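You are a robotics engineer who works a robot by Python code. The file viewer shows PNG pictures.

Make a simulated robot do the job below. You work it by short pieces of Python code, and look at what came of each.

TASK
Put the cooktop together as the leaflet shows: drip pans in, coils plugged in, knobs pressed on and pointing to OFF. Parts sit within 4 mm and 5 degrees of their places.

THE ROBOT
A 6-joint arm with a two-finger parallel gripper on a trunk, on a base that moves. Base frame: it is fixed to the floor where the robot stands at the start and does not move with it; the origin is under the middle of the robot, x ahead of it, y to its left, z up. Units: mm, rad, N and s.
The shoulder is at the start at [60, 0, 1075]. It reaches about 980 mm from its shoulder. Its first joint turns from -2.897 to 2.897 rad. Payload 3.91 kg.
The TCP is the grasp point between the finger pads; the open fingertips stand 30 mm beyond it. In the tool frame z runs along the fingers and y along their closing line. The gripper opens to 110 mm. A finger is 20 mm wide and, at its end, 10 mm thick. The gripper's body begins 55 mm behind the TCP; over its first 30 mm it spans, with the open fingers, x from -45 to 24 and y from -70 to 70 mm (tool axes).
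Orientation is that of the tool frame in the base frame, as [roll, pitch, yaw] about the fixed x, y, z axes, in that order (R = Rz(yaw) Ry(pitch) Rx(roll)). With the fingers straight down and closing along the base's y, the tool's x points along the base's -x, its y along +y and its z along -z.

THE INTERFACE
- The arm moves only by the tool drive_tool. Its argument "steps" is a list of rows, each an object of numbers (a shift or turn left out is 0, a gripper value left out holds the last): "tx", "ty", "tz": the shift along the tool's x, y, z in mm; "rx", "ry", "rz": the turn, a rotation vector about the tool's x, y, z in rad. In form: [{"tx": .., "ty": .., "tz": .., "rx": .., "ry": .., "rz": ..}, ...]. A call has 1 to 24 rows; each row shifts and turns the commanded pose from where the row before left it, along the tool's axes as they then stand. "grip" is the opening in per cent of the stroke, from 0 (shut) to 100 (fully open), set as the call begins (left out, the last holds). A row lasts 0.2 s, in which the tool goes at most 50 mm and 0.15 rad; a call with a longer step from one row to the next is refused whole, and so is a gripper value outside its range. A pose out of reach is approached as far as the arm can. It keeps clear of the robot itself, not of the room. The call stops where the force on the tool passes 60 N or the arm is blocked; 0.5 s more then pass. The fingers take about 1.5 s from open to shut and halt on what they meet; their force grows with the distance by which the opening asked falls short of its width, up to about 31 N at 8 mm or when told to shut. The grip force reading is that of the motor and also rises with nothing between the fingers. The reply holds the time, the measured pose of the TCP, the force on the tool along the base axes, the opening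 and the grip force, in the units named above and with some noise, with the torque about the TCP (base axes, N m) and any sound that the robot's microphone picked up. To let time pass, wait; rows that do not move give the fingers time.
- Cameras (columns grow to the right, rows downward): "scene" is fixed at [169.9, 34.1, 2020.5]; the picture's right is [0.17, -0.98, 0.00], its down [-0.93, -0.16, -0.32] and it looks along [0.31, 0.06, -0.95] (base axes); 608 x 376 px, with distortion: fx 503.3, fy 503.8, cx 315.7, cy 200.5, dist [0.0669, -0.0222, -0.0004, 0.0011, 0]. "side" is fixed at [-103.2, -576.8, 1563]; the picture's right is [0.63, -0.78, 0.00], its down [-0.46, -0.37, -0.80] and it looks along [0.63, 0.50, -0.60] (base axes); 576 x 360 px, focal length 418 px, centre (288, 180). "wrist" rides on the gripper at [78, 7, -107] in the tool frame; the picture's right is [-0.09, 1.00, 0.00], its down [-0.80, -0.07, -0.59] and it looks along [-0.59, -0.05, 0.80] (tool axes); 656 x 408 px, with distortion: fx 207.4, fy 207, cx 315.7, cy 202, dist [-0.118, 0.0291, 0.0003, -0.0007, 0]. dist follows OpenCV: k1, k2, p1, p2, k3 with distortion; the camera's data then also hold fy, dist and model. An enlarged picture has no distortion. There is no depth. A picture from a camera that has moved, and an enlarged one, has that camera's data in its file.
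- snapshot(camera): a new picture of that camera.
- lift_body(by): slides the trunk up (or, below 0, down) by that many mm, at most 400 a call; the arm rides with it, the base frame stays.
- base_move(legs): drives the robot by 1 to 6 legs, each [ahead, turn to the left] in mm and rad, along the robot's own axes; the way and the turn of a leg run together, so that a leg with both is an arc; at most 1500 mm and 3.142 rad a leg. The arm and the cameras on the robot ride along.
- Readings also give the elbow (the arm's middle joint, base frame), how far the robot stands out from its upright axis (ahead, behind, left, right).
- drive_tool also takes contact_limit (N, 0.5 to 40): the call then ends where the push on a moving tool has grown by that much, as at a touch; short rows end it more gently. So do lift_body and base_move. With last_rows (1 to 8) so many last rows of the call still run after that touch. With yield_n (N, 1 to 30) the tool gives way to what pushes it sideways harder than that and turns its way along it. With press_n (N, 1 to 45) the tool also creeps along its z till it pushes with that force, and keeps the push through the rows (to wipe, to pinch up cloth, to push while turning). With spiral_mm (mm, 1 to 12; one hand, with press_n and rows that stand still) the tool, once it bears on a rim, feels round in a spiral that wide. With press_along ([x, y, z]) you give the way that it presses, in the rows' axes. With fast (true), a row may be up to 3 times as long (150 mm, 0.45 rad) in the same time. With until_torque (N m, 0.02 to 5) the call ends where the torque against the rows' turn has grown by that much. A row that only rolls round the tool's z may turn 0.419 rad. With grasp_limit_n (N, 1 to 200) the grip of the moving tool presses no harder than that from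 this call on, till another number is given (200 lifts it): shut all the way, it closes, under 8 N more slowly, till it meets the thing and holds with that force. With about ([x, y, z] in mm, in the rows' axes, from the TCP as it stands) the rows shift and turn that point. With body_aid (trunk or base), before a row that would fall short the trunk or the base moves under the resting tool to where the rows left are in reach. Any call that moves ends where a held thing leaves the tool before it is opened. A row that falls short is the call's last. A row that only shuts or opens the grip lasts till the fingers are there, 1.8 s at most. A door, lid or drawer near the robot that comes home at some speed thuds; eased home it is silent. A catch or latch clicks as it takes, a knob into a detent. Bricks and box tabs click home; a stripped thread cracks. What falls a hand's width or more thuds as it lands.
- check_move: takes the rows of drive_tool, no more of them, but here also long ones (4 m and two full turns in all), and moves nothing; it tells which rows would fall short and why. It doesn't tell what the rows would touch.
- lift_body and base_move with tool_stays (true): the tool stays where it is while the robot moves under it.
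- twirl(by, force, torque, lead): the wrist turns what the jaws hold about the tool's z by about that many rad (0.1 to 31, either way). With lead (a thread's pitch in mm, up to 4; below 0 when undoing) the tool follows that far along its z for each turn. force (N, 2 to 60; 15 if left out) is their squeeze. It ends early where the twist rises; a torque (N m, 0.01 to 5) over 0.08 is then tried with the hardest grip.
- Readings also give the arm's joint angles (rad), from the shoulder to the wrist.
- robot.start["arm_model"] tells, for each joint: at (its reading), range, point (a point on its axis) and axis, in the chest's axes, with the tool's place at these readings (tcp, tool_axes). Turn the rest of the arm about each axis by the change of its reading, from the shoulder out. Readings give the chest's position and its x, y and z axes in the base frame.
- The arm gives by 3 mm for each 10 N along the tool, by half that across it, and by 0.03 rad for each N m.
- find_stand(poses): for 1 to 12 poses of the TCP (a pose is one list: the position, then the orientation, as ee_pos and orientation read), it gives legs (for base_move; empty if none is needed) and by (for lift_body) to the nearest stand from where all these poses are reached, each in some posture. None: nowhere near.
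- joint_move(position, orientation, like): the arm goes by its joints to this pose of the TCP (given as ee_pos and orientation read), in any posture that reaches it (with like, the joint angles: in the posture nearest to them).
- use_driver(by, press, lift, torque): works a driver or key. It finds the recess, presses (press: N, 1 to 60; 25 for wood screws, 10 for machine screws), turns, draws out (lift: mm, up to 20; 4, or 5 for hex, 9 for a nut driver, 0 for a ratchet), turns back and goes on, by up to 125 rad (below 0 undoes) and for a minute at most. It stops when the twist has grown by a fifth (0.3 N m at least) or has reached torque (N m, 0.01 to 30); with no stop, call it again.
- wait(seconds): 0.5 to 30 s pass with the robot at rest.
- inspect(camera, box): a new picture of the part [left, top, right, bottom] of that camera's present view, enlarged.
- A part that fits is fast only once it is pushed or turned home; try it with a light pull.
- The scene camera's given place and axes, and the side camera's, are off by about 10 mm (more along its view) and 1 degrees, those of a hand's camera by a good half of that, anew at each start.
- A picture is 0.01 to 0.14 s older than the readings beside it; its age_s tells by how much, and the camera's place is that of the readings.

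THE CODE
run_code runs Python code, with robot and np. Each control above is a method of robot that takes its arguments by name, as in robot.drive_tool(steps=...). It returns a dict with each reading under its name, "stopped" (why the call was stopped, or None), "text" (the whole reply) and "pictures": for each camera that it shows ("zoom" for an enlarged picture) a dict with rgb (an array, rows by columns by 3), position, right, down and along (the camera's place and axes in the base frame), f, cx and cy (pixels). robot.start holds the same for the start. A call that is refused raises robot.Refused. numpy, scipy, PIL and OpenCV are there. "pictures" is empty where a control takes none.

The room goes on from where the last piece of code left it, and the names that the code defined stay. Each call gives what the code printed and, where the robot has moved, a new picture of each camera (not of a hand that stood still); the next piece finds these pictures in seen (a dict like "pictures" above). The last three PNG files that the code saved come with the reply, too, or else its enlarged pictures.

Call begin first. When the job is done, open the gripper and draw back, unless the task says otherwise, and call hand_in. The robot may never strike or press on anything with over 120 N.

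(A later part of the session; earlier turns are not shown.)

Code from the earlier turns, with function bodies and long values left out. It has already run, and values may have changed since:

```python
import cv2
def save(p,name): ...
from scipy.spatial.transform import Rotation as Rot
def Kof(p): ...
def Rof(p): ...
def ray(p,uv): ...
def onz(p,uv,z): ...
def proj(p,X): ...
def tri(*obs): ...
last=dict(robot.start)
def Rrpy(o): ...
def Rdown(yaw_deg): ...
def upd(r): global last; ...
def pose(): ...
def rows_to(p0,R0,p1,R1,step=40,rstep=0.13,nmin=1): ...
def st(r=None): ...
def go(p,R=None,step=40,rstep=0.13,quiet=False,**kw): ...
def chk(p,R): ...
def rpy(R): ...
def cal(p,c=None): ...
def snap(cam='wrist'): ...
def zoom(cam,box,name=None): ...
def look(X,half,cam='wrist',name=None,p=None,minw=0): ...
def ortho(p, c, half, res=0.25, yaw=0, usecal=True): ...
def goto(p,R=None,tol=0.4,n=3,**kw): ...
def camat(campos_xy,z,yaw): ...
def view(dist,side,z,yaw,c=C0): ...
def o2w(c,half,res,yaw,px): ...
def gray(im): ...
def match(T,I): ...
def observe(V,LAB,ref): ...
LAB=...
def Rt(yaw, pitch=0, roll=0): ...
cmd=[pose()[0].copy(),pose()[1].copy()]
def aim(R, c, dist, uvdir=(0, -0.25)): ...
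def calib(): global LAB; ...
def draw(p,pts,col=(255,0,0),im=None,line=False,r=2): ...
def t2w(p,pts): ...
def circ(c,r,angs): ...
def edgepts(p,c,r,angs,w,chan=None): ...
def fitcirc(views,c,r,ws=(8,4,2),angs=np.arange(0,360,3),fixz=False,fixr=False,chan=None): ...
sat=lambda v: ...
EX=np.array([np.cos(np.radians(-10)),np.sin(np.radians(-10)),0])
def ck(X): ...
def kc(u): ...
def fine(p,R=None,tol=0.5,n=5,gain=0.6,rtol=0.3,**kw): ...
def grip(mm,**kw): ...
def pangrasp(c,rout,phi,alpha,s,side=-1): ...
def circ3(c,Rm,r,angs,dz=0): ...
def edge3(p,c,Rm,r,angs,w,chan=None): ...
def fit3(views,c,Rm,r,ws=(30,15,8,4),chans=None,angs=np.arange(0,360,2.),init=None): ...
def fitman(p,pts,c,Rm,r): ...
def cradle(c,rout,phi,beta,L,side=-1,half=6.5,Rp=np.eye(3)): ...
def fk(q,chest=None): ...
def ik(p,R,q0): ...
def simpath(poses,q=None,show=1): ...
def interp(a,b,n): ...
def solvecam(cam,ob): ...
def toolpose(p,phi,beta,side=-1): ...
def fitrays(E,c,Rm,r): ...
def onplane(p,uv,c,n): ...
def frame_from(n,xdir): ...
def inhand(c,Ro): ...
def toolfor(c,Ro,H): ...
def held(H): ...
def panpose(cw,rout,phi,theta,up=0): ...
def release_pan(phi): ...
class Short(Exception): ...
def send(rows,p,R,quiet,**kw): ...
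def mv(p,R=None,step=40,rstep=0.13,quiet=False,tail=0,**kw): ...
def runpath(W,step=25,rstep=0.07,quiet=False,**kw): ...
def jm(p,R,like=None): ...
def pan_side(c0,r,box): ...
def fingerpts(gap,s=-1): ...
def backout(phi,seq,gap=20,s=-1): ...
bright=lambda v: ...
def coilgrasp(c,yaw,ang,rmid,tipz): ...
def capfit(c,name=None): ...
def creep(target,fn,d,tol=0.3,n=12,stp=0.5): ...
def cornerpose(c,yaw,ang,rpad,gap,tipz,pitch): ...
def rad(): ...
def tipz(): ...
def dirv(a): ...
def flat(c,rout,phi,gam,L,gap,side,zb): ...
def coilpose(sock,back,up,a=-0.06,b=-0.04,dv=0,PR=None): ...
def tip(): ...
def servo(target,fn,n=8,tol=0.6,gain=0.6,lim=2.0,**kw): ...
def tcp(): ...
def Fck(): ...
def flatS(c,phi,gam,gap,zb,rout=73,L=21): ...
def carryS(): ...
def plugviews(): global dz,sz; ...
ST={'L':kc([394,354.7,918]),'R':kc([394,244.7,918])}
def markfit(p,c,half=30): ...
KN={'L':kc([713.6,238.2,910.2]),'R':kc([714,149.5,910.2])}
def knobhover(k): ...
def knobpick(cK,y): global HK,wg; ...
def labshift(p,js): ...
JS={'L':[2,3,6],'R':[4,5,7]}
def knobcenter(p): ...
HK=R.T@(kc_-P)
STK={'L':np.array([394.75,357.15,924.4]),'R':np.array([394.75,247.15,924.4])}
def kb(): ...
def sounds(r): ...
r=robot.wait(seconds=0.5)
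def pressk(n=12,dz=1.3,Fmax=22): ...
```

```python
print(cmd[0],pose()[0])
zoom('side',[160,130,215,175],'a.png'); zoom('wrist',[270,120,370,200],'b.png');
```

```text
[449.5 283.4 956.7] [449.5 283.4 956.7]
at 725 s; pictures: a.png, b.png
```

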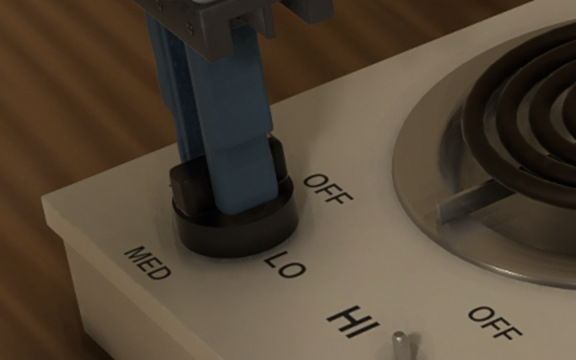

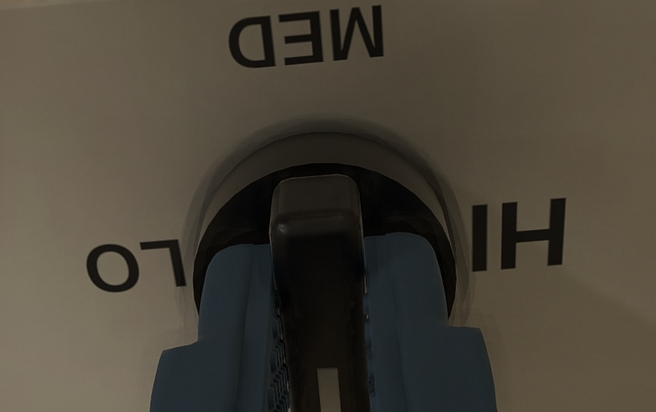

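```python
P,R=pose(); cmd[0]=P-np.array([-2.95,0.46,12.11]); cmd[1]=Rot.from_rotvec(-np.radians([0.27,0.1,-0.01])).as_matrix()@R
def pullk(n=14,Fp=-5):
    z0=kb()[2]
    for i in range(n):
        F=Fck(); d=np.clip(F*0.1,-0.5,0.5); d[2]=2.5 if F[2]>8 else 1.2
        r=mv(cmd[0]+kc(d),step=1.3,quiet=True,tail=3)
        F=Fck(); print(i,kb().round(2),F.round(1),last['moment'],r['stopped'],sounds(r), (cmd[0]-pose()[0]).round(1))
        if F[2]<Fp or r['stopped'] or kb()[2]>z0+2.5: break
pullk(16)
```

```text
0 [393.37 358.18 911.  ] [-1.9  1.1 16.2] [0.05, 0.2, 0.01] None [] [ 2.8 -0.3 -9.6]
1 [393.37 358.18 911.  ] [-1.8  1.6  9.2] [0.1, 0.15, 0.0] None [] [ 2.6 -0.2 -7.1]
2 [393.37 358.18 911.  ] [1.2 2.7 4.2] [0.1, 0.17, 0.01] None [] [ 2.5 -0.  -4.6]
3 [393.35 358.27 911.  ] [2.4 0.6 2.6] [0.14, 0.09, 0.03] None [] [ 2.7  0.1 -3.4]
4 [393.35 358.22 911.  ] [-0.7  2.1 -2.2] [0.14, 0.07, -0.03] None [] [ 2.9  0.1 -2.2]
5 [393.35 358.22 911.  ] [-0.1 -0.4 -5. ] [0.1, 0.05, -0.03] None [] [ 2.9  0.4 -1. ]
6 [395.19 357.91 913.79] [-0.6 -0.6 -1.6] [-0.05, 0.03, 0.0] None [] [ 1.   0.7 -2.6]
at 732 s; pictures: scene, wrist, side
```

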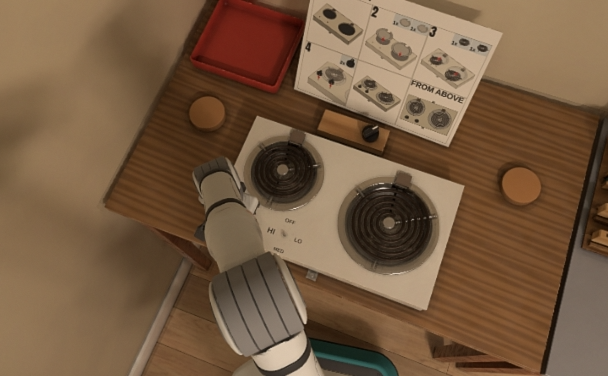

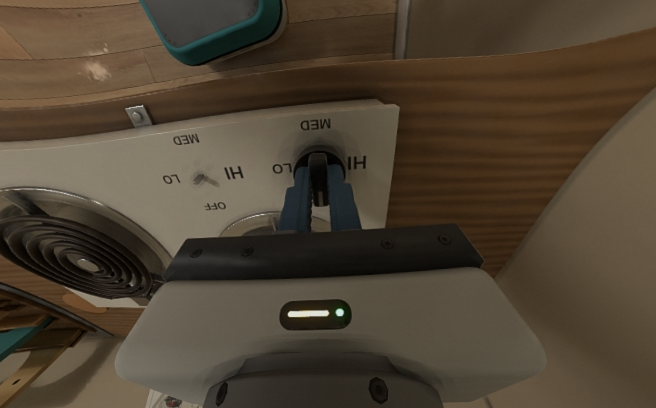

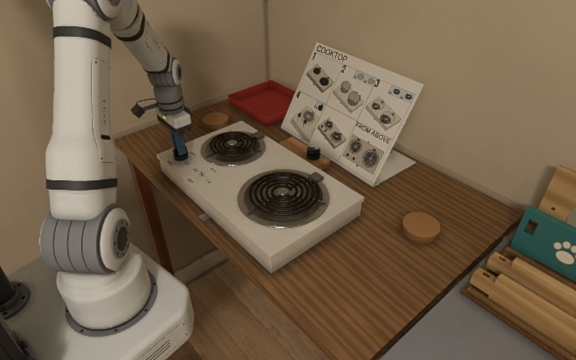

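```python
pressk(12,dz=1.3,Fmax=13)
```

```text
0 [395.01 358.39 912.99] [-0.1  0.1  0. ] [0.0, 0.04, 0.0] None []
1 [394.75 358.4  912.79] [-0.2 -2.8  0.4] [-0.13, -0.01, -0.04] None []
2 [394.25 358.3  910.59] [ 0.5 -3.3  1.3] [-0.17, -0.02, 0.01] None []
3 [395.52 356.87 910.09] [ 0.2 -0.1  0.1] [0.02, -0.02, 0.0] None []
4 [395.45 356.91 909.99] [-0.5 -0.6  5.4] [0.06, 0.07, 0.04] None []
5 [395.71 356.87 909.99] [-3.   0.6  7.7] [0.05, 0.1, -0.01] None []
6 [395.65 356.83 909.99] [ 1.6 -0.  12.2] [-0.01, 0.08, -0.02] None []
7 [395.55 356.81 909.99] [ 1.8 -0.1 14.4] [0.03, 0.06, 0.0] None []
at 741 s; pictures: scene, wrist, side
```

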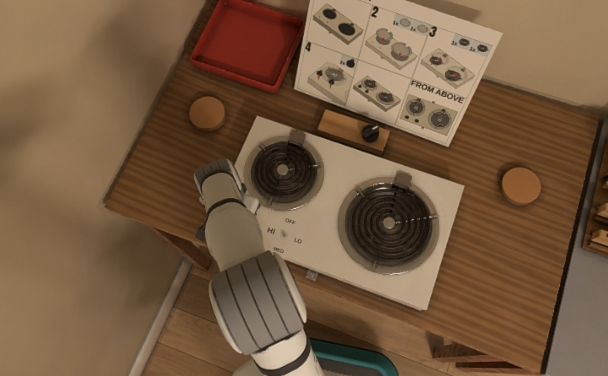

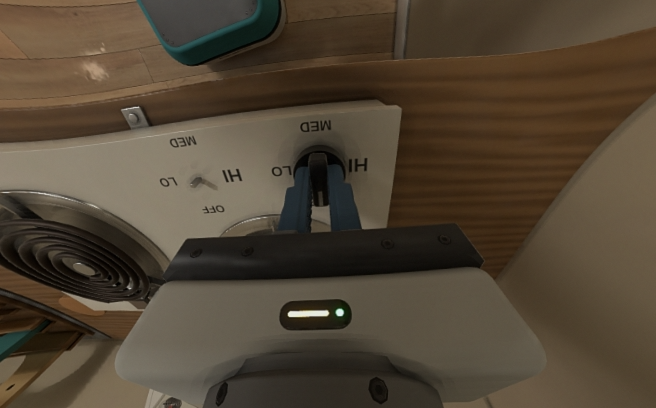

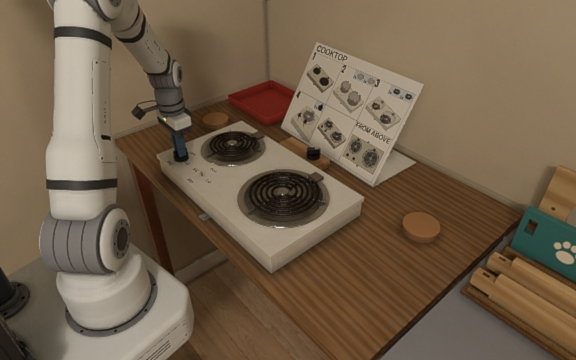

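```python
pressk(1,dz=1.2,Fmax=25)
def pullk(n=14,Fp=-2.5):
    z0=kb()[2]
    for i in range(n):
        F=Fck(); d=np.clip(F*0.08,-0.4,0.4); d[2]=2.5 if F[2]>9 else (1.2 if F[2]>3 else 0.5)
        r=mv(cmd[0]+kc(d),step=1.3,quiet=True,tail=2); r=upd(robot.wait(seconds=0.8))
        F=Fck(); print(i,kb().round(2),F.round(1),last['moment'],r['stopped'],sounds(r), (cmd[0]-pose()[0]).round(1))
        if F[2]<Fp or r['stopped'] or kb()[2]>z0+1.5: break
pullk(16)
```

```text
0 [395.54 356.91 909.99] [ 1.4 -0.6 16.7] [-0.01, 0.08, 0.0] None []
0 [395.44 356.89 909.99] [ 1.9 -0.5 11.9] [0.02, 0.05, -0.02] None [] [ 1.1  1.1 -7.9]
1 [395.66 357.07 909.99] [-2.3 -0.9  4.9] [0.05, 0.1, 0.03] None [] [ 0.8  0.8 -5.4]
2 [395.74 356.96 909.99] [-1.6  1.9  5.3] [0.11, 0.11, -0.01] None [] [ 0.6  1.  -4.2]
3 [395.68 356.75 909.99] [-1.7  2.   3. ] [0.1, 0.05, 0.0] None [] [ 0.6  1.3 -3. ]
4 [394.92 356.93 909.39] [ 0.4 -0.2  0.7] [0.02, -0.02, -0.01] None [] [ 1.2  1.1 -1.2]
5 [394.69 358.19 911.09] [ 0.7 -1.5 -0.1] [-0.07, -0.04, 0.01] None [] [ 1.3 -0.2 -2.4]
6 [394.73 357.5  911.39] [ 0.2 -0.1 -0.4] [-0.01, 0.05, 0.01] None [] [ 1.4  0.5 -2.2]
7 [394.31 357.53 911.79] [ 0.1  0.1 -0.2] [0.0, 0.03, 0.0] None [] [ 1.8  0.2 -2.1]
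at 755 s; pictures: scene, wrist, side
```

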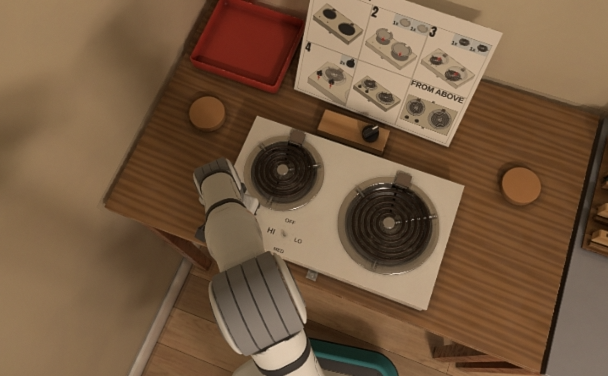

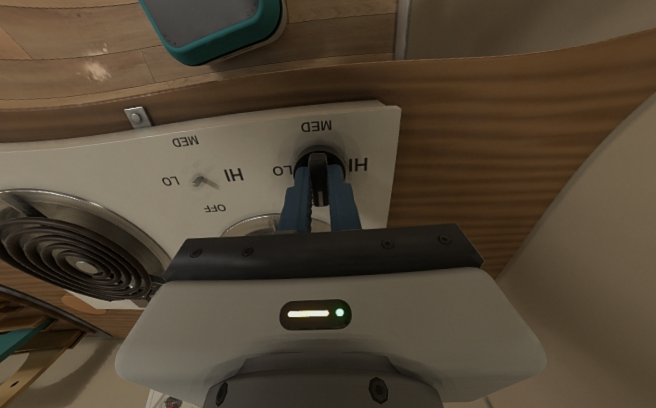

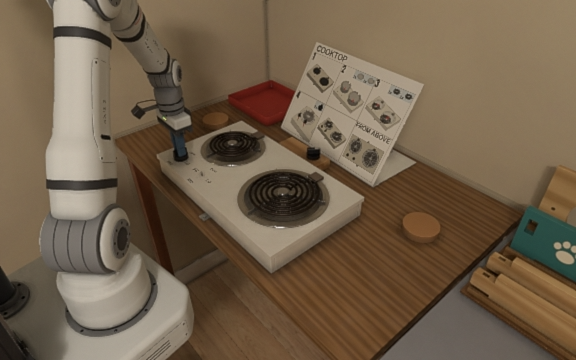

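```python
def rel(d,tail=2,wait=0.6,step=0.8):
    p=cmd[0]+kc(np.array(d,float)); rows=rows_to(cmd[0],cmd[1],p,cmd[1],step,0.1)+[dict(tx=0.)]*tail
    r=upd(robot.drive_tool(steps=rows)); s=sounds(r)
    if r['stopped']: cmd[0],cmd[1]=pose(); print('STOP',r['stopped']); return r
    cmd[0]=p
    if wait: r=upd(robot.wait(seconds=wait)); s=s+sounds(r)
    print('cmd',ck(cmd[0]).round(1),'kb',kb().round(2),'F',Fck().round(1),last['moment'],last['finger_gap'],s); return r
for i in range(14):
    r=rel([0,0,-1.2])
    if r['stopped'] or Fck()[2]>30: break
zoom('wrist',[270,120,370,200],'b.png');
```

```text
cmd [396.1 357.3 954.2] kb [395.06 357.87 911.49] F [-0.8  0.1 -0.1] [-0.02, 0.03, -0.03] 12.0 []
cmd [396.1 357.3 953. ] kb [395.62 357.56 909.09] F [-0.4  0.1  0.2] [0.02, 0.0, 0.0] 12.0 []
cmd [396.1 357.3 951.8] kb [394.93 356.91 909.99] F [-1.2  1.2  2.9] [0.11, 0.04, -0.01] 12.0 []
cmd [396.1 357.3 950.6] kb [394.81 356.99 909.99] F [-0.4 -0.1  5.6] [0.03, 0.07, 0.0] 12.0 []
cmd [396.1 357.3 949.4] kb [394.81 356.99 909.99] F [-0.6 -0.6  7.8] [0.07, 0.07, -0.03] 12.0 []
cmd [396.1 357.3 948.2] kb [394.81 356.99 909.99] F [-0.4 -0.7 10.1] [0.0, 0.1, -0.01] 12.0 []
cmd [396.1 357.3 947. ] kb [394.81 356.99 909.99] F [-0.6 -0.6 12.1] [0.03, 0.09, 0.02] 12.0 []
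cmd [396.1 357.3 945.8] kb [394.81 356.97 909.99] F [ 1.2 -0.4 16.2] [-0.03, 0.11, -0.02] 12.0 []
cmd [396.1 357.3 944.6] kb [394.81 356.97 909.99] F [ 1.5 -0.6 18.5] [0.02, 0.14, 0.02] 12.0 []
cmd [396.1 357.3 943.4] kb [394.79 357.07 909.99] F [-1.  -1.3 20.8] [0.0, 0.16, 0.04] 12.0 []
cmd [396.1 357.3 942.2] kb [394.89 357.09 909.89] F [-1.3 -2.  25.3] [-0.07, 0.15, -0.02] 12.0 []
cmd [396.1 357.3 941. ] kb [394.89 357.18 909.9 ] F [-1.2 -2.3 30. ] [-0.03, 0.17, 0.0] 12.0 []
cmd [396.1 357.3 939.8] kb [394.89 357.19 909.9 ] F [-1.4 -2.4 32.6] [-0.03, 0.11, -0.03] 12.0 []
at 774 s; pictures: scene, wrist, side, b.png
```

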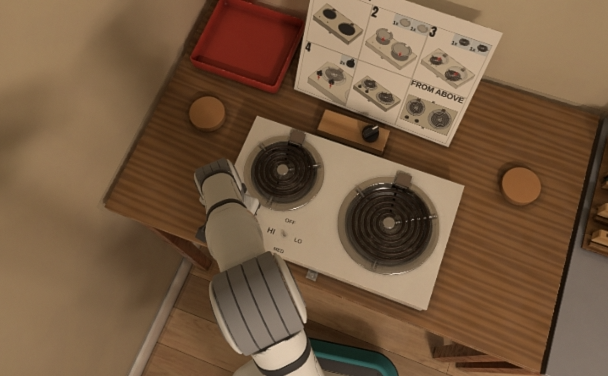

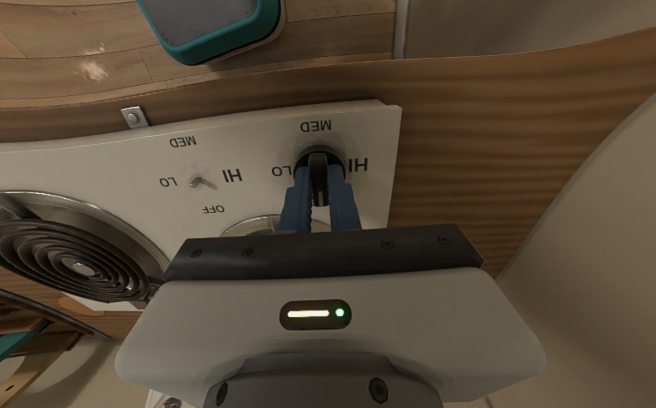

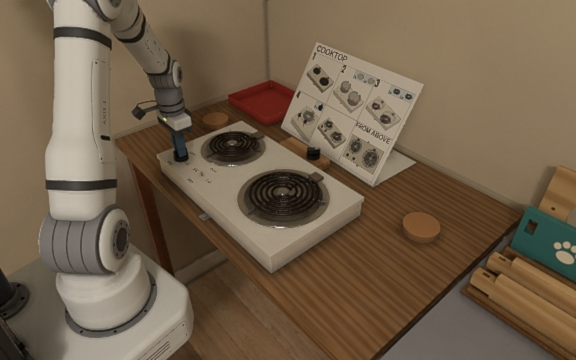

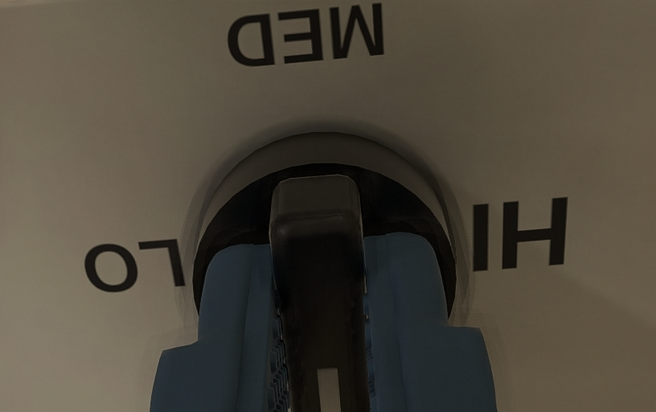

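```python
rel([0,0,6],step=1.5); rel([0,0,5],step=1.5); rel([0,0,1.7])
for i in range(7):
    r=rel([0,0,0.5],wait=1)
    if Fck()[2]<-2.2: break
zoom('wrist',[270,120,370,200],'b.png');
```

```text
cmd [396.1 357.3 945.8] kb [394.84 357.38 909.89] F [ 0.6 -3.7 13.2] [-0.03, 0.03, 0.0] 12.0 []
cmd [396.1 357.3 950.8] kb [394.91 358.11 909.19] F [1.5 0.1 4.2] [0.05, -0.01, -0.07] 12.0 []
cmd [396.1 357.3 952.5] kb [394.48 357.96 909.29] F [0.  0.1 0.4] [-0.01, -0.02, -0.03] 12.0 []
cmd [396.1 357.3 953. ] kb [394.75 357.6  910.19] F [ 0.3 -0.2 -0. ] [0.02, -0.02, -0.03] 12.0 []
cmd [396.1 357.3 953.5] kb [394.75 357.6  910.19] F [ 0.2 -0.  -0.1] [0.0, 0.01, -0.01] 12.0 []
cmd [396.1 357.3 954. ] kb [394.38 357.94 911.69] F [-0.  -0.  -0.4] [0.0, 0.0, 0.03] 12.0 []
cmd [396.1 357.3 954.5] kb [395.65 357.75 911.19] F [-0.2  0.6 -0.4] [0.01, 0.01, 0.02] 12.0 []
cmd [396.1 357.3 955. ] kb [395.43 358.33 911.99] F [ 0.1 -0.1 -0.1] [0.06, -0.03, 0.0] 12.0 []
cmd [396.1 357.3 955.5] kb [394.62 358.29 911.99] F [-0.2 -0.  -0.2] [0.02, -0.03, 0.02] 12.0 []
cmd [396.1 357.3 956. ] kb [394.62 358.29 911.99] F [ 0.2  0.1 -0.1] [-0.03, -0.01, 0.02] 12.0 []
at 792 s; pictures: scene, wrist, side, b.png
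```

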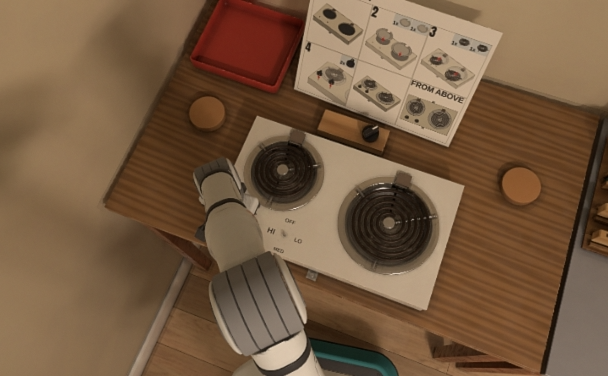

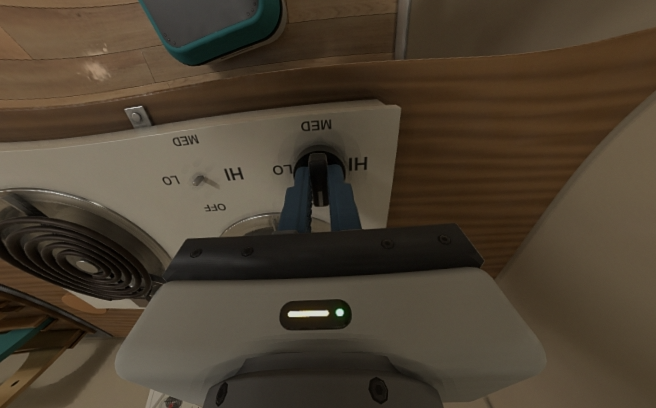

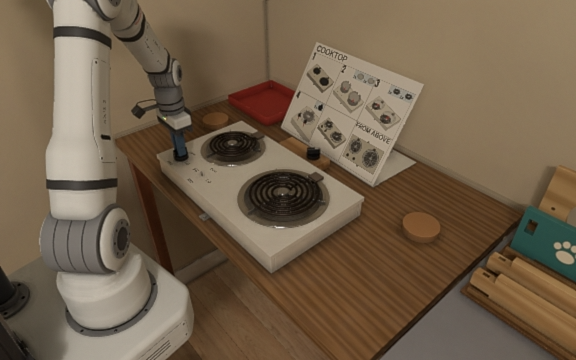

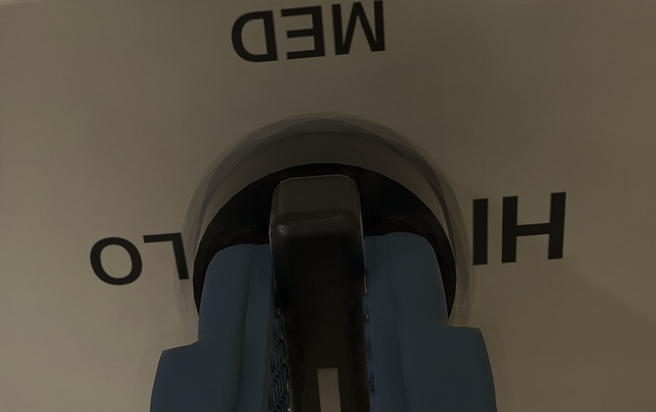

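```python
for i in range(4): rel([0,0,2],wait=0,step=1)
print('down')
for i in range(14):
    r=rel([0,0,-1.5],wait=0.5)
    if r['stopped'] or Fck()[2]>18: break
w_down1=zoom('wrist',[270,120,370,200],'b.png');
```

```text
cmd [396.1 357.3 958. ] kb [394.72 357.19 914.29] F [-0.  -0.2 -0.3] [-0.03, 0.0, 0.01] 12.0 []
cmd [396.1 357.3 960. ] kb [396.18 356.94 916.29] F [0.3 0.3 0.2] [0.02, -0.01, -0.02] 12.0 []
cmd [396.1 357.3 962. ] kb [394.86 358.26 918.29] F [-0.5 -1.  -0.1] [-0.07, 0.0, -0.02] 12.0 []
cmd [396.1 357.3 964. ] kb [396.33 358.08 919.49] F [-0.2  0.5 -0.3] [0.05, 0.01, 0.0] 12.0 []
down
cmd [396.1 357.3 962.5] kb [395.92 356.9  918.49] F [-0.4 -0.2 -0.1] [0.02, 0.0, -0.04] 12.0 []
cmd [396.1 357.3 961. ] kb [396.66 357.84 916.69] F [-0.6  0.1 -0.2] [0.0, 0.06, 0.03] 12.0 []
cmd [396.1 357.3 959.5] kb [394.72 357.91 915.19] F [ 0.1 -0.2 -0.2] [0.0, -0.01, -0.01] 12.0 []
cmd [396.1 357.3 958. ] kb [395.18 357.75 913.79] F [1.9 0.8 0.1] [0.04, -0.11, -0.01] 12.0 []
cmd [396.1 357.3 956.5] kb [395.   356.96 912.99] F [ 0.2  0.2 -0.3] [-0.03, -0.02, -0.01] 12.0 []
cmd [396.1 357.3 955. ] kb [395.1  356.97 912.69] F [-0.  -0.2 -0. ] [0.03, -0.03, 0.01] 12.0 []
cmd [396.1 357.3 953.5] kb [395.47 357.75 910.99] F [ 0.  -0.3 -0.2] [0.03, -0.01, 0.0] 12.0 []
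cmd [396.1 357.3 952. ] kb [394.37 357.12 909.99] F [ 0.9 -2.  -0.7] [0.03, -0.02, 0.01] 12.0 []
cmd [396.1 357.3 950.5] kb [394.37 357.12 909.99] F [-0.2 -1.   5.2] [0.01, 0.0, 0.01] 12.0 []
cmd [396.1 357.3 949. ] kb [394.37 357.12 909.99] F [-1.2 -1.7  7.8] [-0.04, 0.04, -0.01] 12.0 []
cmd [396.1 357.3 947.5] kb [394.2  357.02 909.99] F [-4.7  0.5 12.5] [-0.01, 0.09, -0.02] 12.0 []
cmd [396.1 357.3 946. ] kb [394.2  357.02 909.99] F [-4.   0.4 14.8] [0.03, 0.11, 0.0] 12.0 []
cmd [396.1 357.3 944.5] kb [394.2  357.1  909.99] F [-2.3  0.3 18.8] [-0.04, 0.07, -0.01] 12.0 []
at 813 s; pictures: scene, wrist, side, b.png
```

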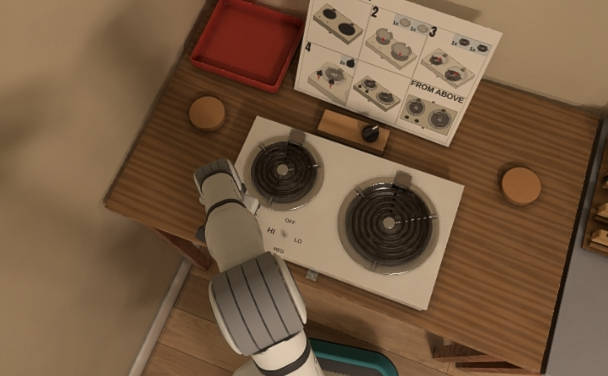

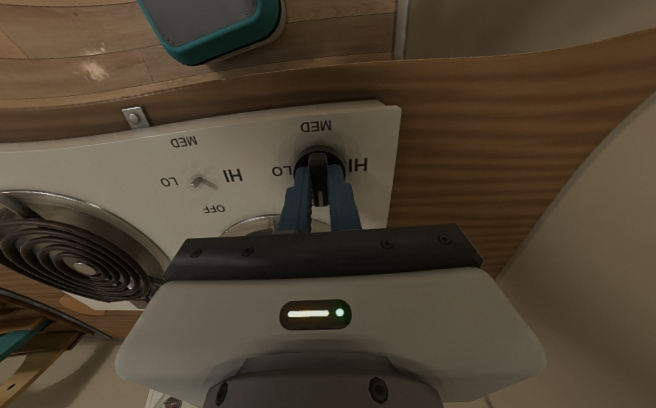

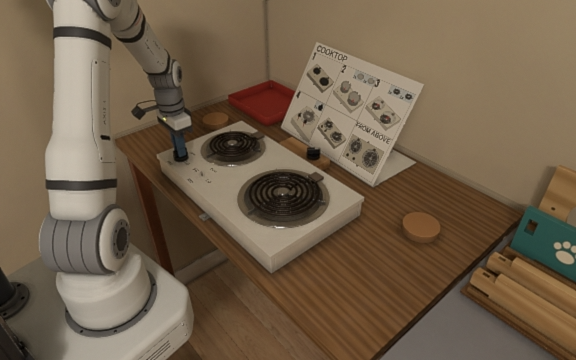

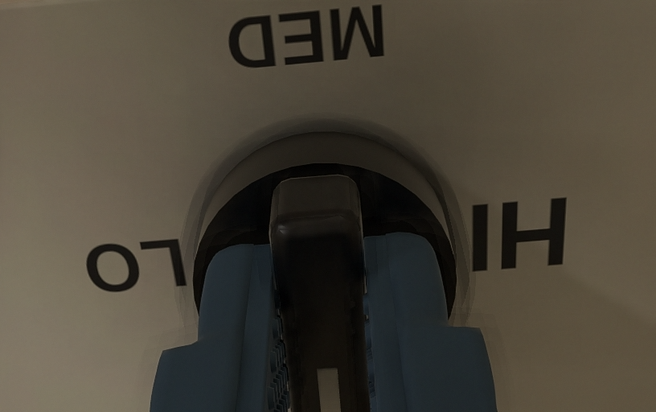

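```python
rel([0,0,4],step=1.3); rel([0,0,2.5],step=1.3); rel([0,0,1.0])
for i in range(6):
    r=rel([0,0,0.4],wait=1)
    if Fck()[2]<-1.8: break
w_t=zoom('wrist',[270,120,370,200],'b.png');
```

```text
cmd [396.1 357.3 948.5] kb [394.29 356.93 909.99] F [-0.5 -1.6  9.3] [0.02, 0.03, 0.04] 12.0 []
cmd [396.1 357.3 951. ] kb [394.29 356.93 909.99] F [-3.1 -1.9  4.9] [-0.01, 0.07, -0.03] 12.0 []
cmd [396.1 357.3 952. ] kb [394.29 356.93 909.99] F [-2.9 -1.5  2.8] [0.03, 0.03, 0.05] 12.0 []
cmd [396.1 357.3 952.4] kb [394.29 356.93 909.99] F [-3.1 -1.7  3.1] [0.0, 0.05, 0.01] 12.0 []
cmd [396.1 357.3 952.8] kb [394.2  357.02 909.99] F [-1.9  2.1  0.5] [0.07, -0.04, -0.01] 12.0 []
cmd [396.1 357.3 953.2] kb [394.2  357.02 909.99] F [-1.8  2.5 -1.8] [0.1, -0.05, 0.01] 12.0 []
cmd [396.1 357.3 953.6] kb [394.19 357.03 909.99] F [-3.3 -1.1 -4.3] [0.01, 0.08, 0.02] 12.0 []
at 825 s; pictures: scene, wrist, side, b.png
```

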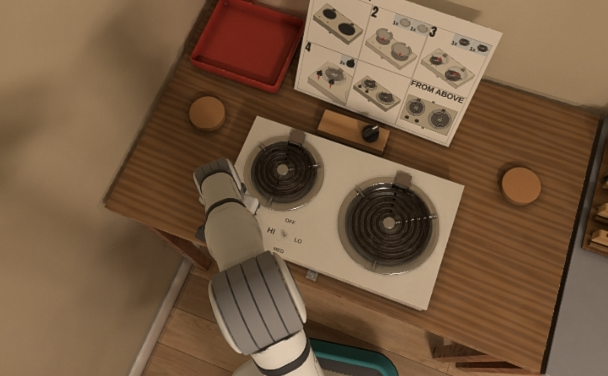

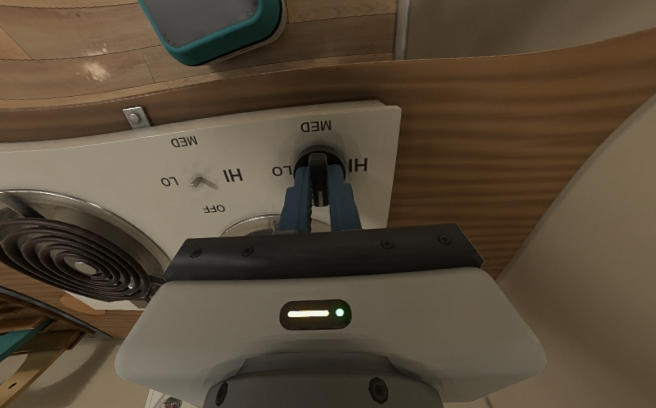

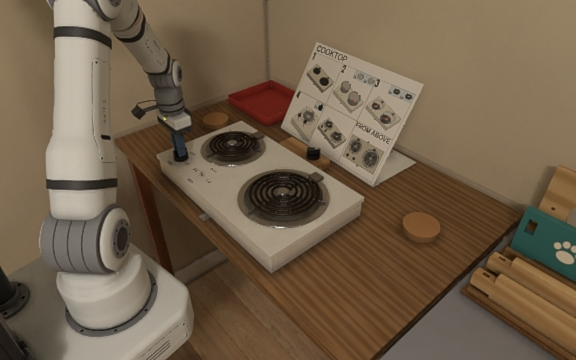

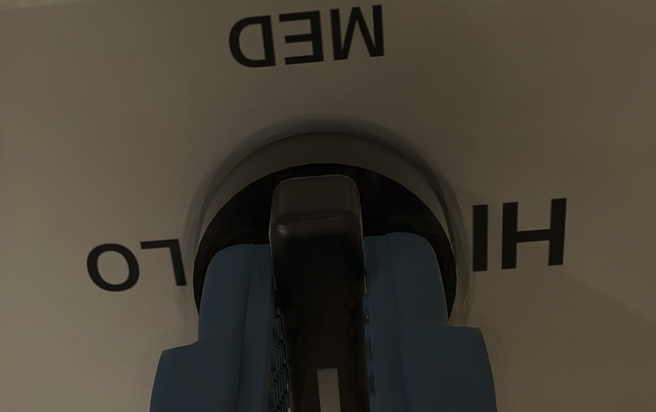

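```python
rel([-0.2,0,-3.5],step=1.2)
grip(32); upd(robot.wait(seconds=0.5)); st()
mv(cmd[0]+[0,0,25],step=4,contact_limit=8)
w=look(kc([394.8,357.2,935]),35,minw=60,name='a.png')
mv(cmd[0]+[0,0,50],step=15)
zoom('side',[160,130,215,175],'b.png');
```

```text
cmd [395.9 357.3 950.1] kb [394.28 357.03 909.99] F [-0.9 -0.9  4.6] [0.01, 0.02, 0.0] 12.0 []
t 827.9 pos [450.3, 282.4, 955.5] yaw -10.00 tilt 0.33 F [-0.7, 0.3, 0.1] M [0.01, -0.01, -0.03] gap 31.8 0.0 stop None 
t 828.4 pos [450.3, 282.4, 955.5] yaw -10.00 tilt 0.36 F [0.2, -1.2, -1.0] M [0.0, 0.01, 0.0] gap 31.8 0.0 stop None 
t 830.3 pos [451.4, 282.3, 978.4] yaw -10.00 tilt 0.36 F [0.5, -0.1, -0.4] M [-0.03, 0.02, 0.02] gap 31.8 0.2 stop None 
   err [-0.5  -0.78  3.31 -0.07  0.22 -0.01]
t 831.6 pos [450.7, 284.4, 1030.4] yaw -10.00 tilt 0.36 F [0.7, 0.4, 0.9] M [0.02, 0.0, 0.01] gap 31.8 0.0 stop None 
   err [-1.2   1.32  5.31 -0.07  0.22 -0.01]
at 832 s; pictures: scene, wrist, side, a.png, b.png
```

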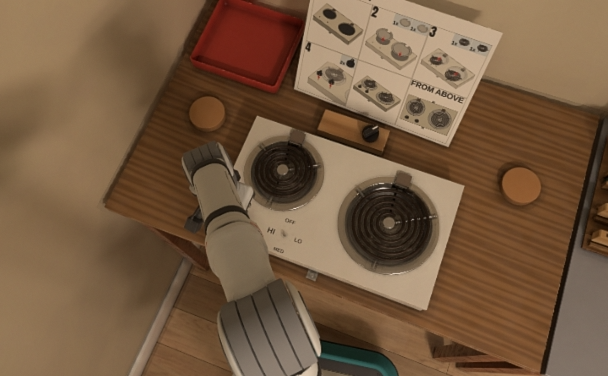

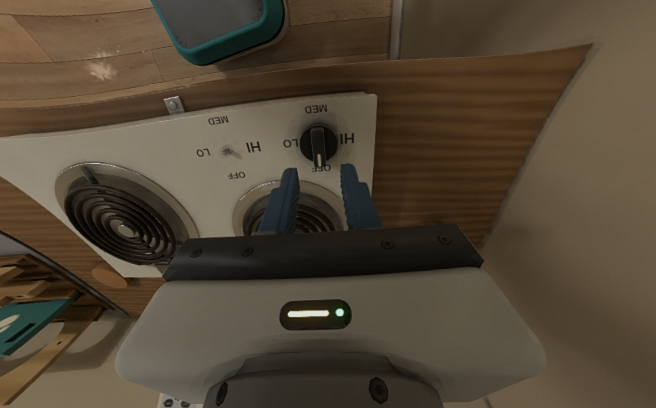

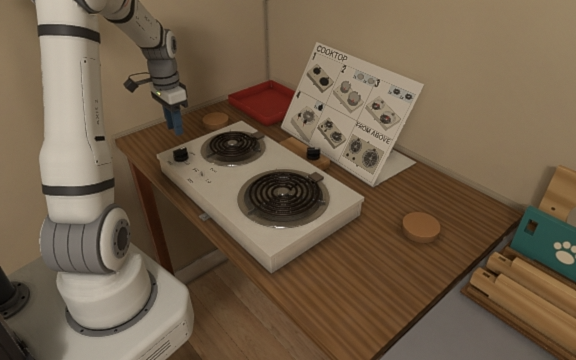

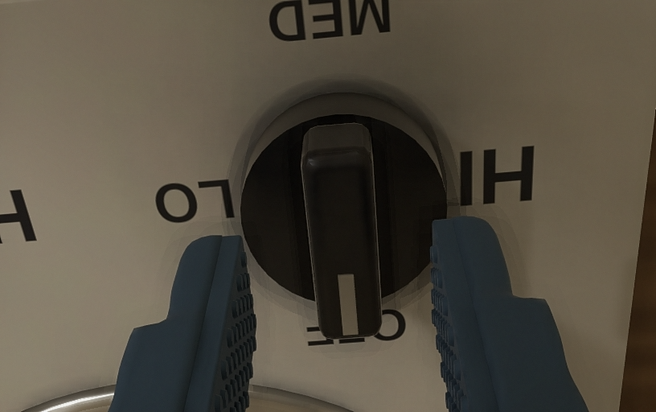

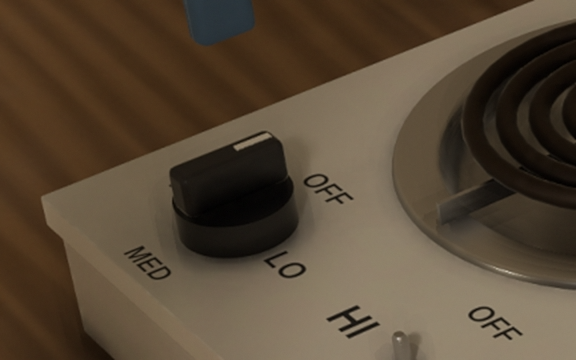

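```python
markfit(w,kc([394.8,357.2,940]))
k='R'
mv([KN[k][0]-60,KN[k][1],1030],Rdown(-30),step=30,rstep=0.1)
w,X,y=knobhover('R'); print(X,y,ck(X-dirv(y)*11.5))
```

```text
mark [412.56 365.02 940.  ] area 1382 len [4.4 3.1] yaw -22.6
t 834.5 pos [670.6, 21.8, 1031.8] yaw -29.89 tilt 0.43 F [0.2, 0.2, 0.3] M [0.02, 0.01, -0.01] gap 31.8 0.1 stop None 
   err [ 1.49 -1.44  1.8   0.4   0.17  0.11]
t 835.7 pos [728.7, 22.4, 987.5] yaw -49.88 tilt 0.35 F [0.2, -0.9, 0.1] M [0.05, -0.04, 0.0] gap 34.0 0.1 stop None 
   err [-0.41 -0.84  2.3   0.09  0.34 -0.21]
t 837.8 pos [729.1, 23.6, 955.5] yaw -49.37 tilt 0.24 F [0.1, 0.5, 0.4] M [0.02, -0.01, 0.02] gap 34.0 0.0 stop None 
   fine err [-0.01  0.36  0.3 ] [ 0.22 -0.08  0.3 ] 1
mark [723.19 142.08 910.2 ] area 4046 len [13.5  3. ] yaw -49.7
[736.88  14.34 910.2 ] -49.71705596351743 [714.35 149.43 910.2 ]
at 838 s; pictures: scene, wrist, side, a.png, b.png
```

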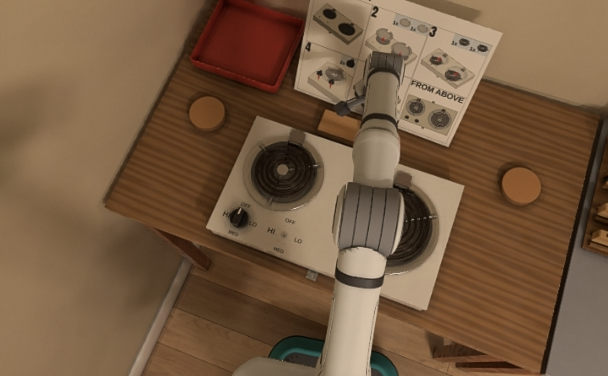

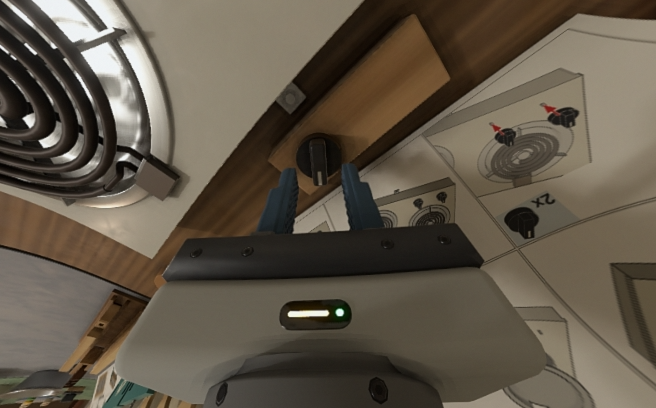

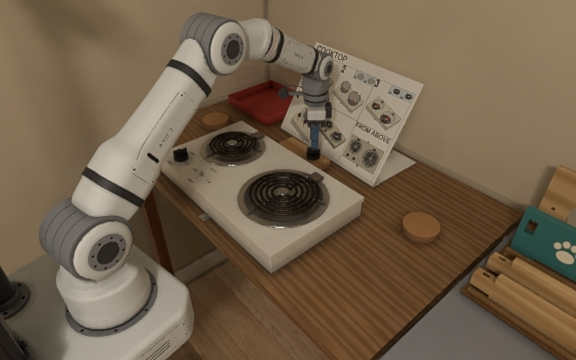

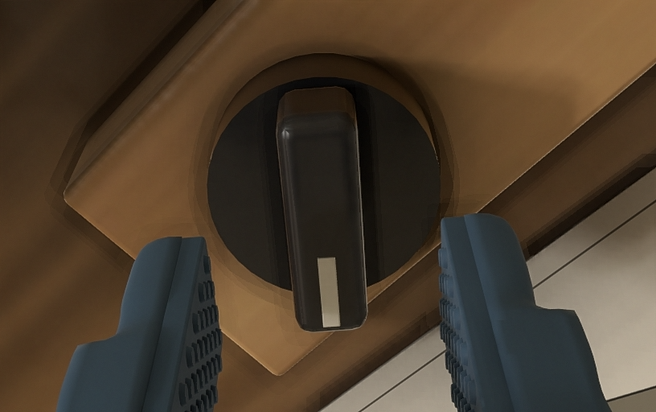

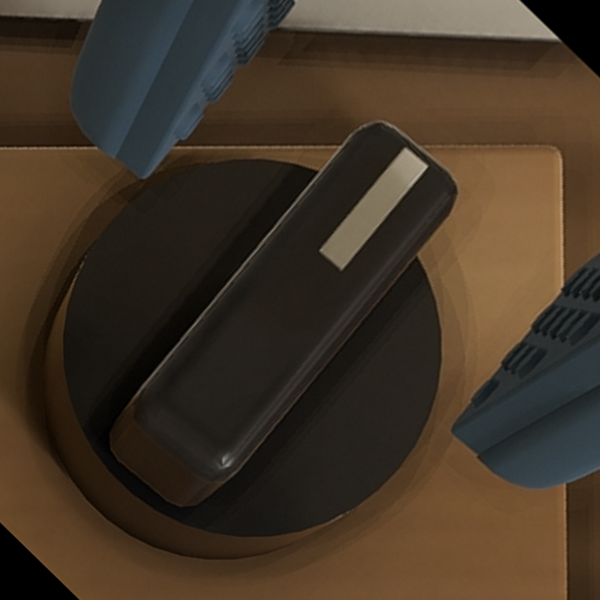

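```python
cK=X-dirv(y)*11.5
ok=knobpick(cK,y); print(ok)
```

```text
t 839.9 pos [728.7, 23.4, 933.1] yaw -49.37 tilt 0.24 F [-0.9, 0.6, -0.1] M [0.06, -0.01, -0.02] gap 34.0 0.1 stop None 
   err [-1.01  0.41  4.    0.25  0.04  0.02]
t 842.5 pos [729.7, 22.3, 925.8] yaw -49.42 tilt 0.11 F [0.8, 0.9, 0.0] M [0.01, -0.02, -0.02] gap 34.0 0.1 stop None 
   fine err [ 0.26 -0.82 -0.2 ] [ 0.02 -0.11  0.29] 2
t 843.3 pos [729.9, 22.2, 925.6] yaw -49.42 tilt 0.11 F [-0.1, -0.7, 0.6] M [-0.04, 0.03, 0.0] gap 11.8 30.5 stop None 
t 843.8 pos [729.9, 22.2, 925.6] yaw -49.42 tilt 0.11 F [0.0, 0.1, -0.3] M [0.03, -0.01, 0.0] gap 11.8 31.1 stop None 
knob bottom in tool [ 1.04  0.   45.4 ]
t 845.6 pos [729.4, 22.3, 945.6] yaw -49.42 tilt 0.11 F [0.3, 0.9, 0.4] M [0.0, -0.01, -0.03] gap 11.8 31.2 stop None 
   err [-0.97 -0.61  2.42  0.18 -0.09 -0.04]
t 846.6 pos [729.6, 22.3, 945.1] yaw -49.42 tilt 0.11 F [-0.5, 0.5, -0.2] M [-0.01, -0.02, 0.0] gap 11.8 31.3 stop None 
[0.12, -0.15, -0.21]
True
at 847 s; pictures: scene, wrist, side, a.png, b.png
```

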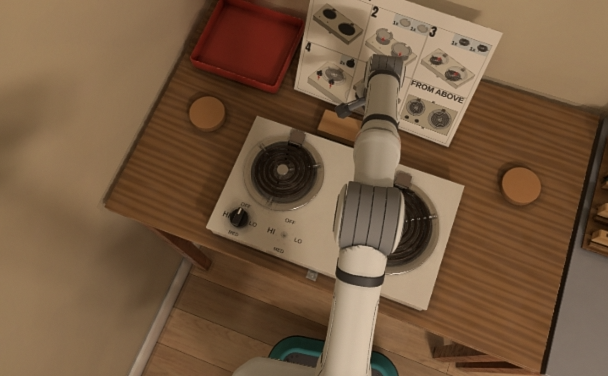

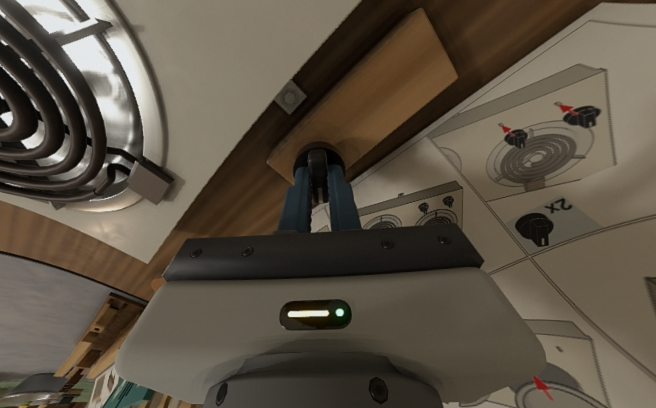

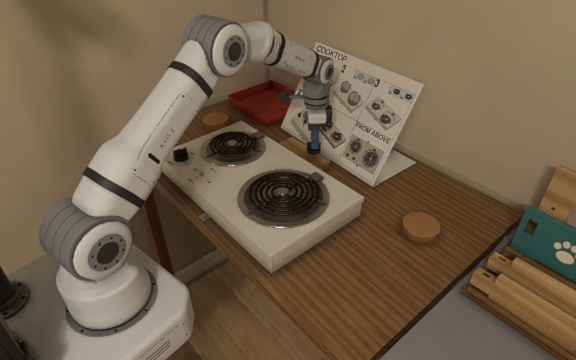

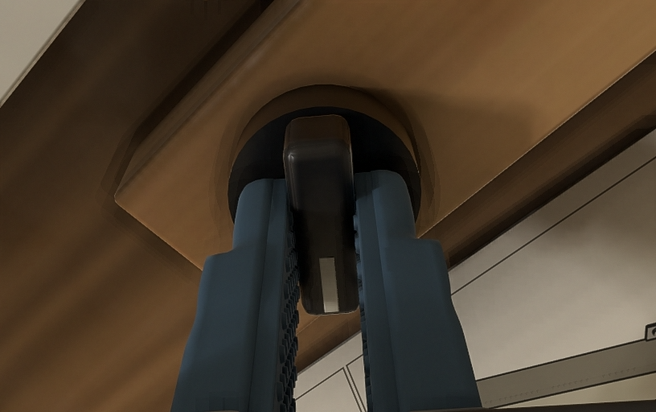

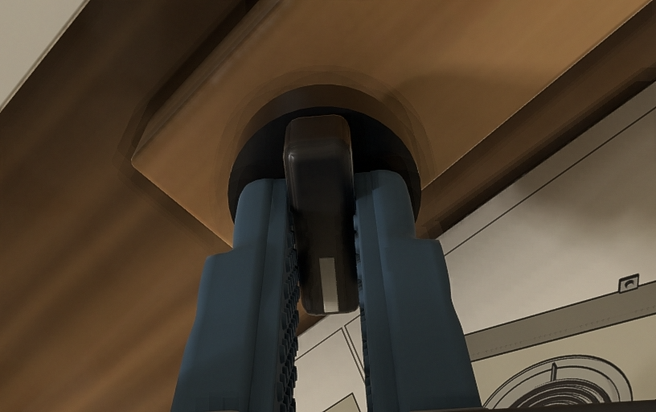

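```python
mv(cmd[0]+[0,0,65],step=12)
mv(np.r_[ST[k][:2],1005]+EX*35,Rdown(-10),step=25,rstep=0.08)
mv(cmd[0]+[0,0,-15],step=8,tail=2)
wk_=zoom('wrist',[285,125,355,175],'c.png'); c2=knobcenter(wk_); P,R=wk_['ee']; print('HK',HK,'fit',R.T@(c2-P))
wR=zoom('wrist',[270,120,370,200],'b.png')
g0=gray(w_t['rgb']); g1=gray(wR['rgb'])
for box in [(270,170,370,260),(305,360,350,408),(190,230,275,300)]:
    T=g0[box[1]:box[3],box[0]:box[2]].astype(np.float32); res=cv2.matchTemplate(g1.astype(np.float32),T,cv2.TM_CCOEFF_NORMED); _,s,_,loc=cv2.minMaxLoc(res); print(box,np.array(loc)-box[:2],round(s,2))
```

```text
t 848.3 pos [731.0, 22.5, 1012.4] yaw -49.42 tilt 0.11 F [0.5, 0.5, -0.1] M [0.01, 0.0, 0.02] gap 11.8 31.0 stop None 
   err [ 0.63 -0.41  4.22  0.18 -0.09 -0.04]
t 851.3 pos [466.6, 167.3, 1009.9] yaw -10.00 tilt 0.29 F [-0.1, 0.1, 0.5] M [-0.03, -0.02, -0.02] gap 11.8 30.5 stop None 
   err [-0.95 -1.03  4.9   0.02  0.29 -0.  ]
t 852.2 pos [467.9, 167.3, 994.3] yaw -10.12 tilt 0.29 F [0.4, -0.5, -0.3] M [0.0, 0.02, 0.02] gap 11.8 31.2 stop None 
   err [ 0.35 -1.03  4.3   0.02  0.29 -0.12]
circle [466.2  168.75 948.91] 20.9 n 33 mad 0.01
HK [ 1.04  0.   45.4 ] fit [ 1.7   1.15 45.4 ]
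(270, 170, 370, 260) [ -2 -18] 0.88
(305, 360, 350, 408) [ -1 -17] 0.99
(190, 230, 275, 300) [0 0] 0.79
at 852 s; pictures: scene, wrist, side, c.png, b.png
```

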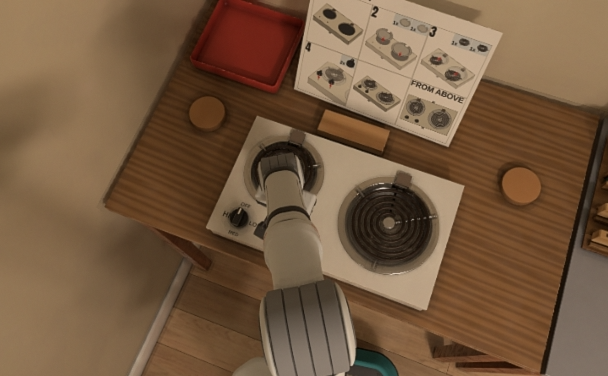

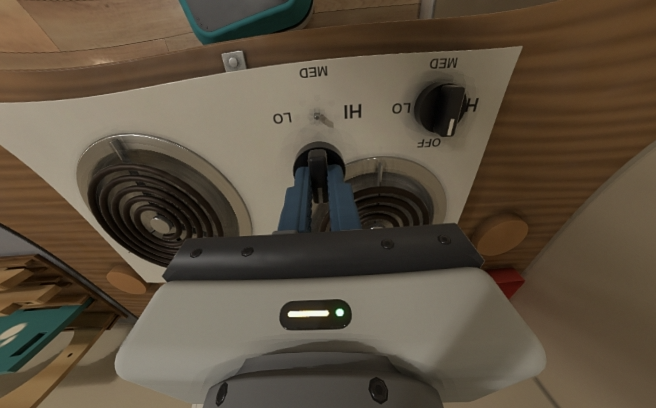

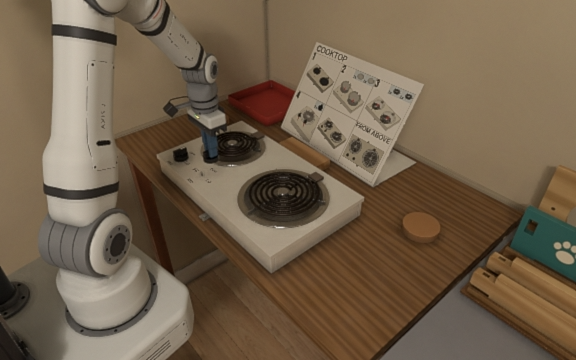

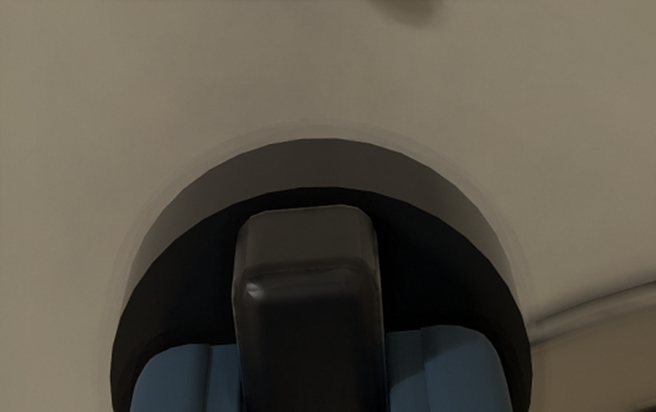

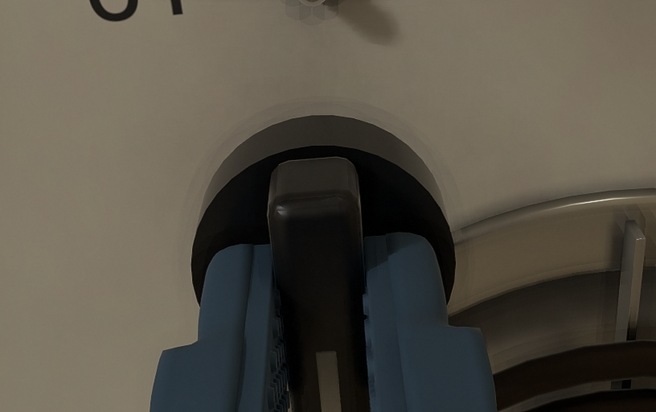

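```python
HKL=np.array([0,1.0,45.7]); HK=np.array([1.9,1.05,45.6]); print(STK,JS,[ck(L) for L in LAB])
def kvis(p,js,H):
    P,R=p['ee']; s=labshift(p,js); return ck(P+R@H)-s
for p in (w_t,w_down1): print('left home',kvis(p,JS['L'],HKL))
fine(kc(STK[k]+[0,0,5])-Rdown(-10)@HK,Rdown(-10),step=6,n=3,contact_limit=5)
w=zoom('wrist',[270,120,370,200],'b.png'); print('right',kvis(w,JS['R'],HK),kb(),ck(cmd[0]))
zoom('side',[180,145,235,190],'a.png');
```

```text
{'L': array([394.75, 357.15, 924.4 ]), 'R': array([394.75, 247.15, 924.4 ])} {'L': [2, 3, 6], 'R': [4, 5, 7]} [array([429.29, 355.15, 910.  ]), array([429.57, 244.81, 910.  ]), array([393.97, 387.4 , 910.  ]), array([393.99, 321.97, 910.  ]), array([394.03, 277.38, 910.  ]), array([394.05, 211.95, 910.  ]), array([358.7 , 354.32, 910.  ]), array([358.63, 244.61, 910.  ])]
label shift [[1.89, -0.7]]
left home [392.3  357.73 910.  ]
label shift [[1.34, 0.02]]
left home [392.86 357.08 910.  ]
t 855.9 pos [434.5, 172.9, 974.3] yaw -10.06 tilt 0.32 F [0.7, -0.3, -0.5] M [-0.01, 0.07, 0.0] gap 11.8 31.0 stop None 
   fine err [ 1.14 -0.58 -0.7 ] [-0.1   0.31 -0.06] 2
label shift []
code112:8: RuntimeWarning: Mean of empty slice.
  out=np.array(out); print('label shift',out.round(2).tolist()); return np.r_[out.mean(0),0]
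numpy/_core/_methods.py:144: RuntimeWarning: invalid value encountered in scalar divide
  ret = ret.dtype.type(ret / rcount)
Traceback (most recent call last):
  File "code129", line 6, in <module>
    w=zoom('wrist',[270,120,370,200],'b.png'); print('right',kvis(w,JS['R'],HK),kb(),ck(cmd[0]))
                                                             ~~~~^^^^^^^^^^^^^^
  File "code129", line 3, in kvis
    P,R=p['ee']; s=labshift(p,js); return ck(P+R@H)-s
                                          ~~~~~~~~~^~
ValueError: operands could not be broadcast together with shapes (3,) (2,)
at 856 s; pictures: scene, wrist, side, b.png
```

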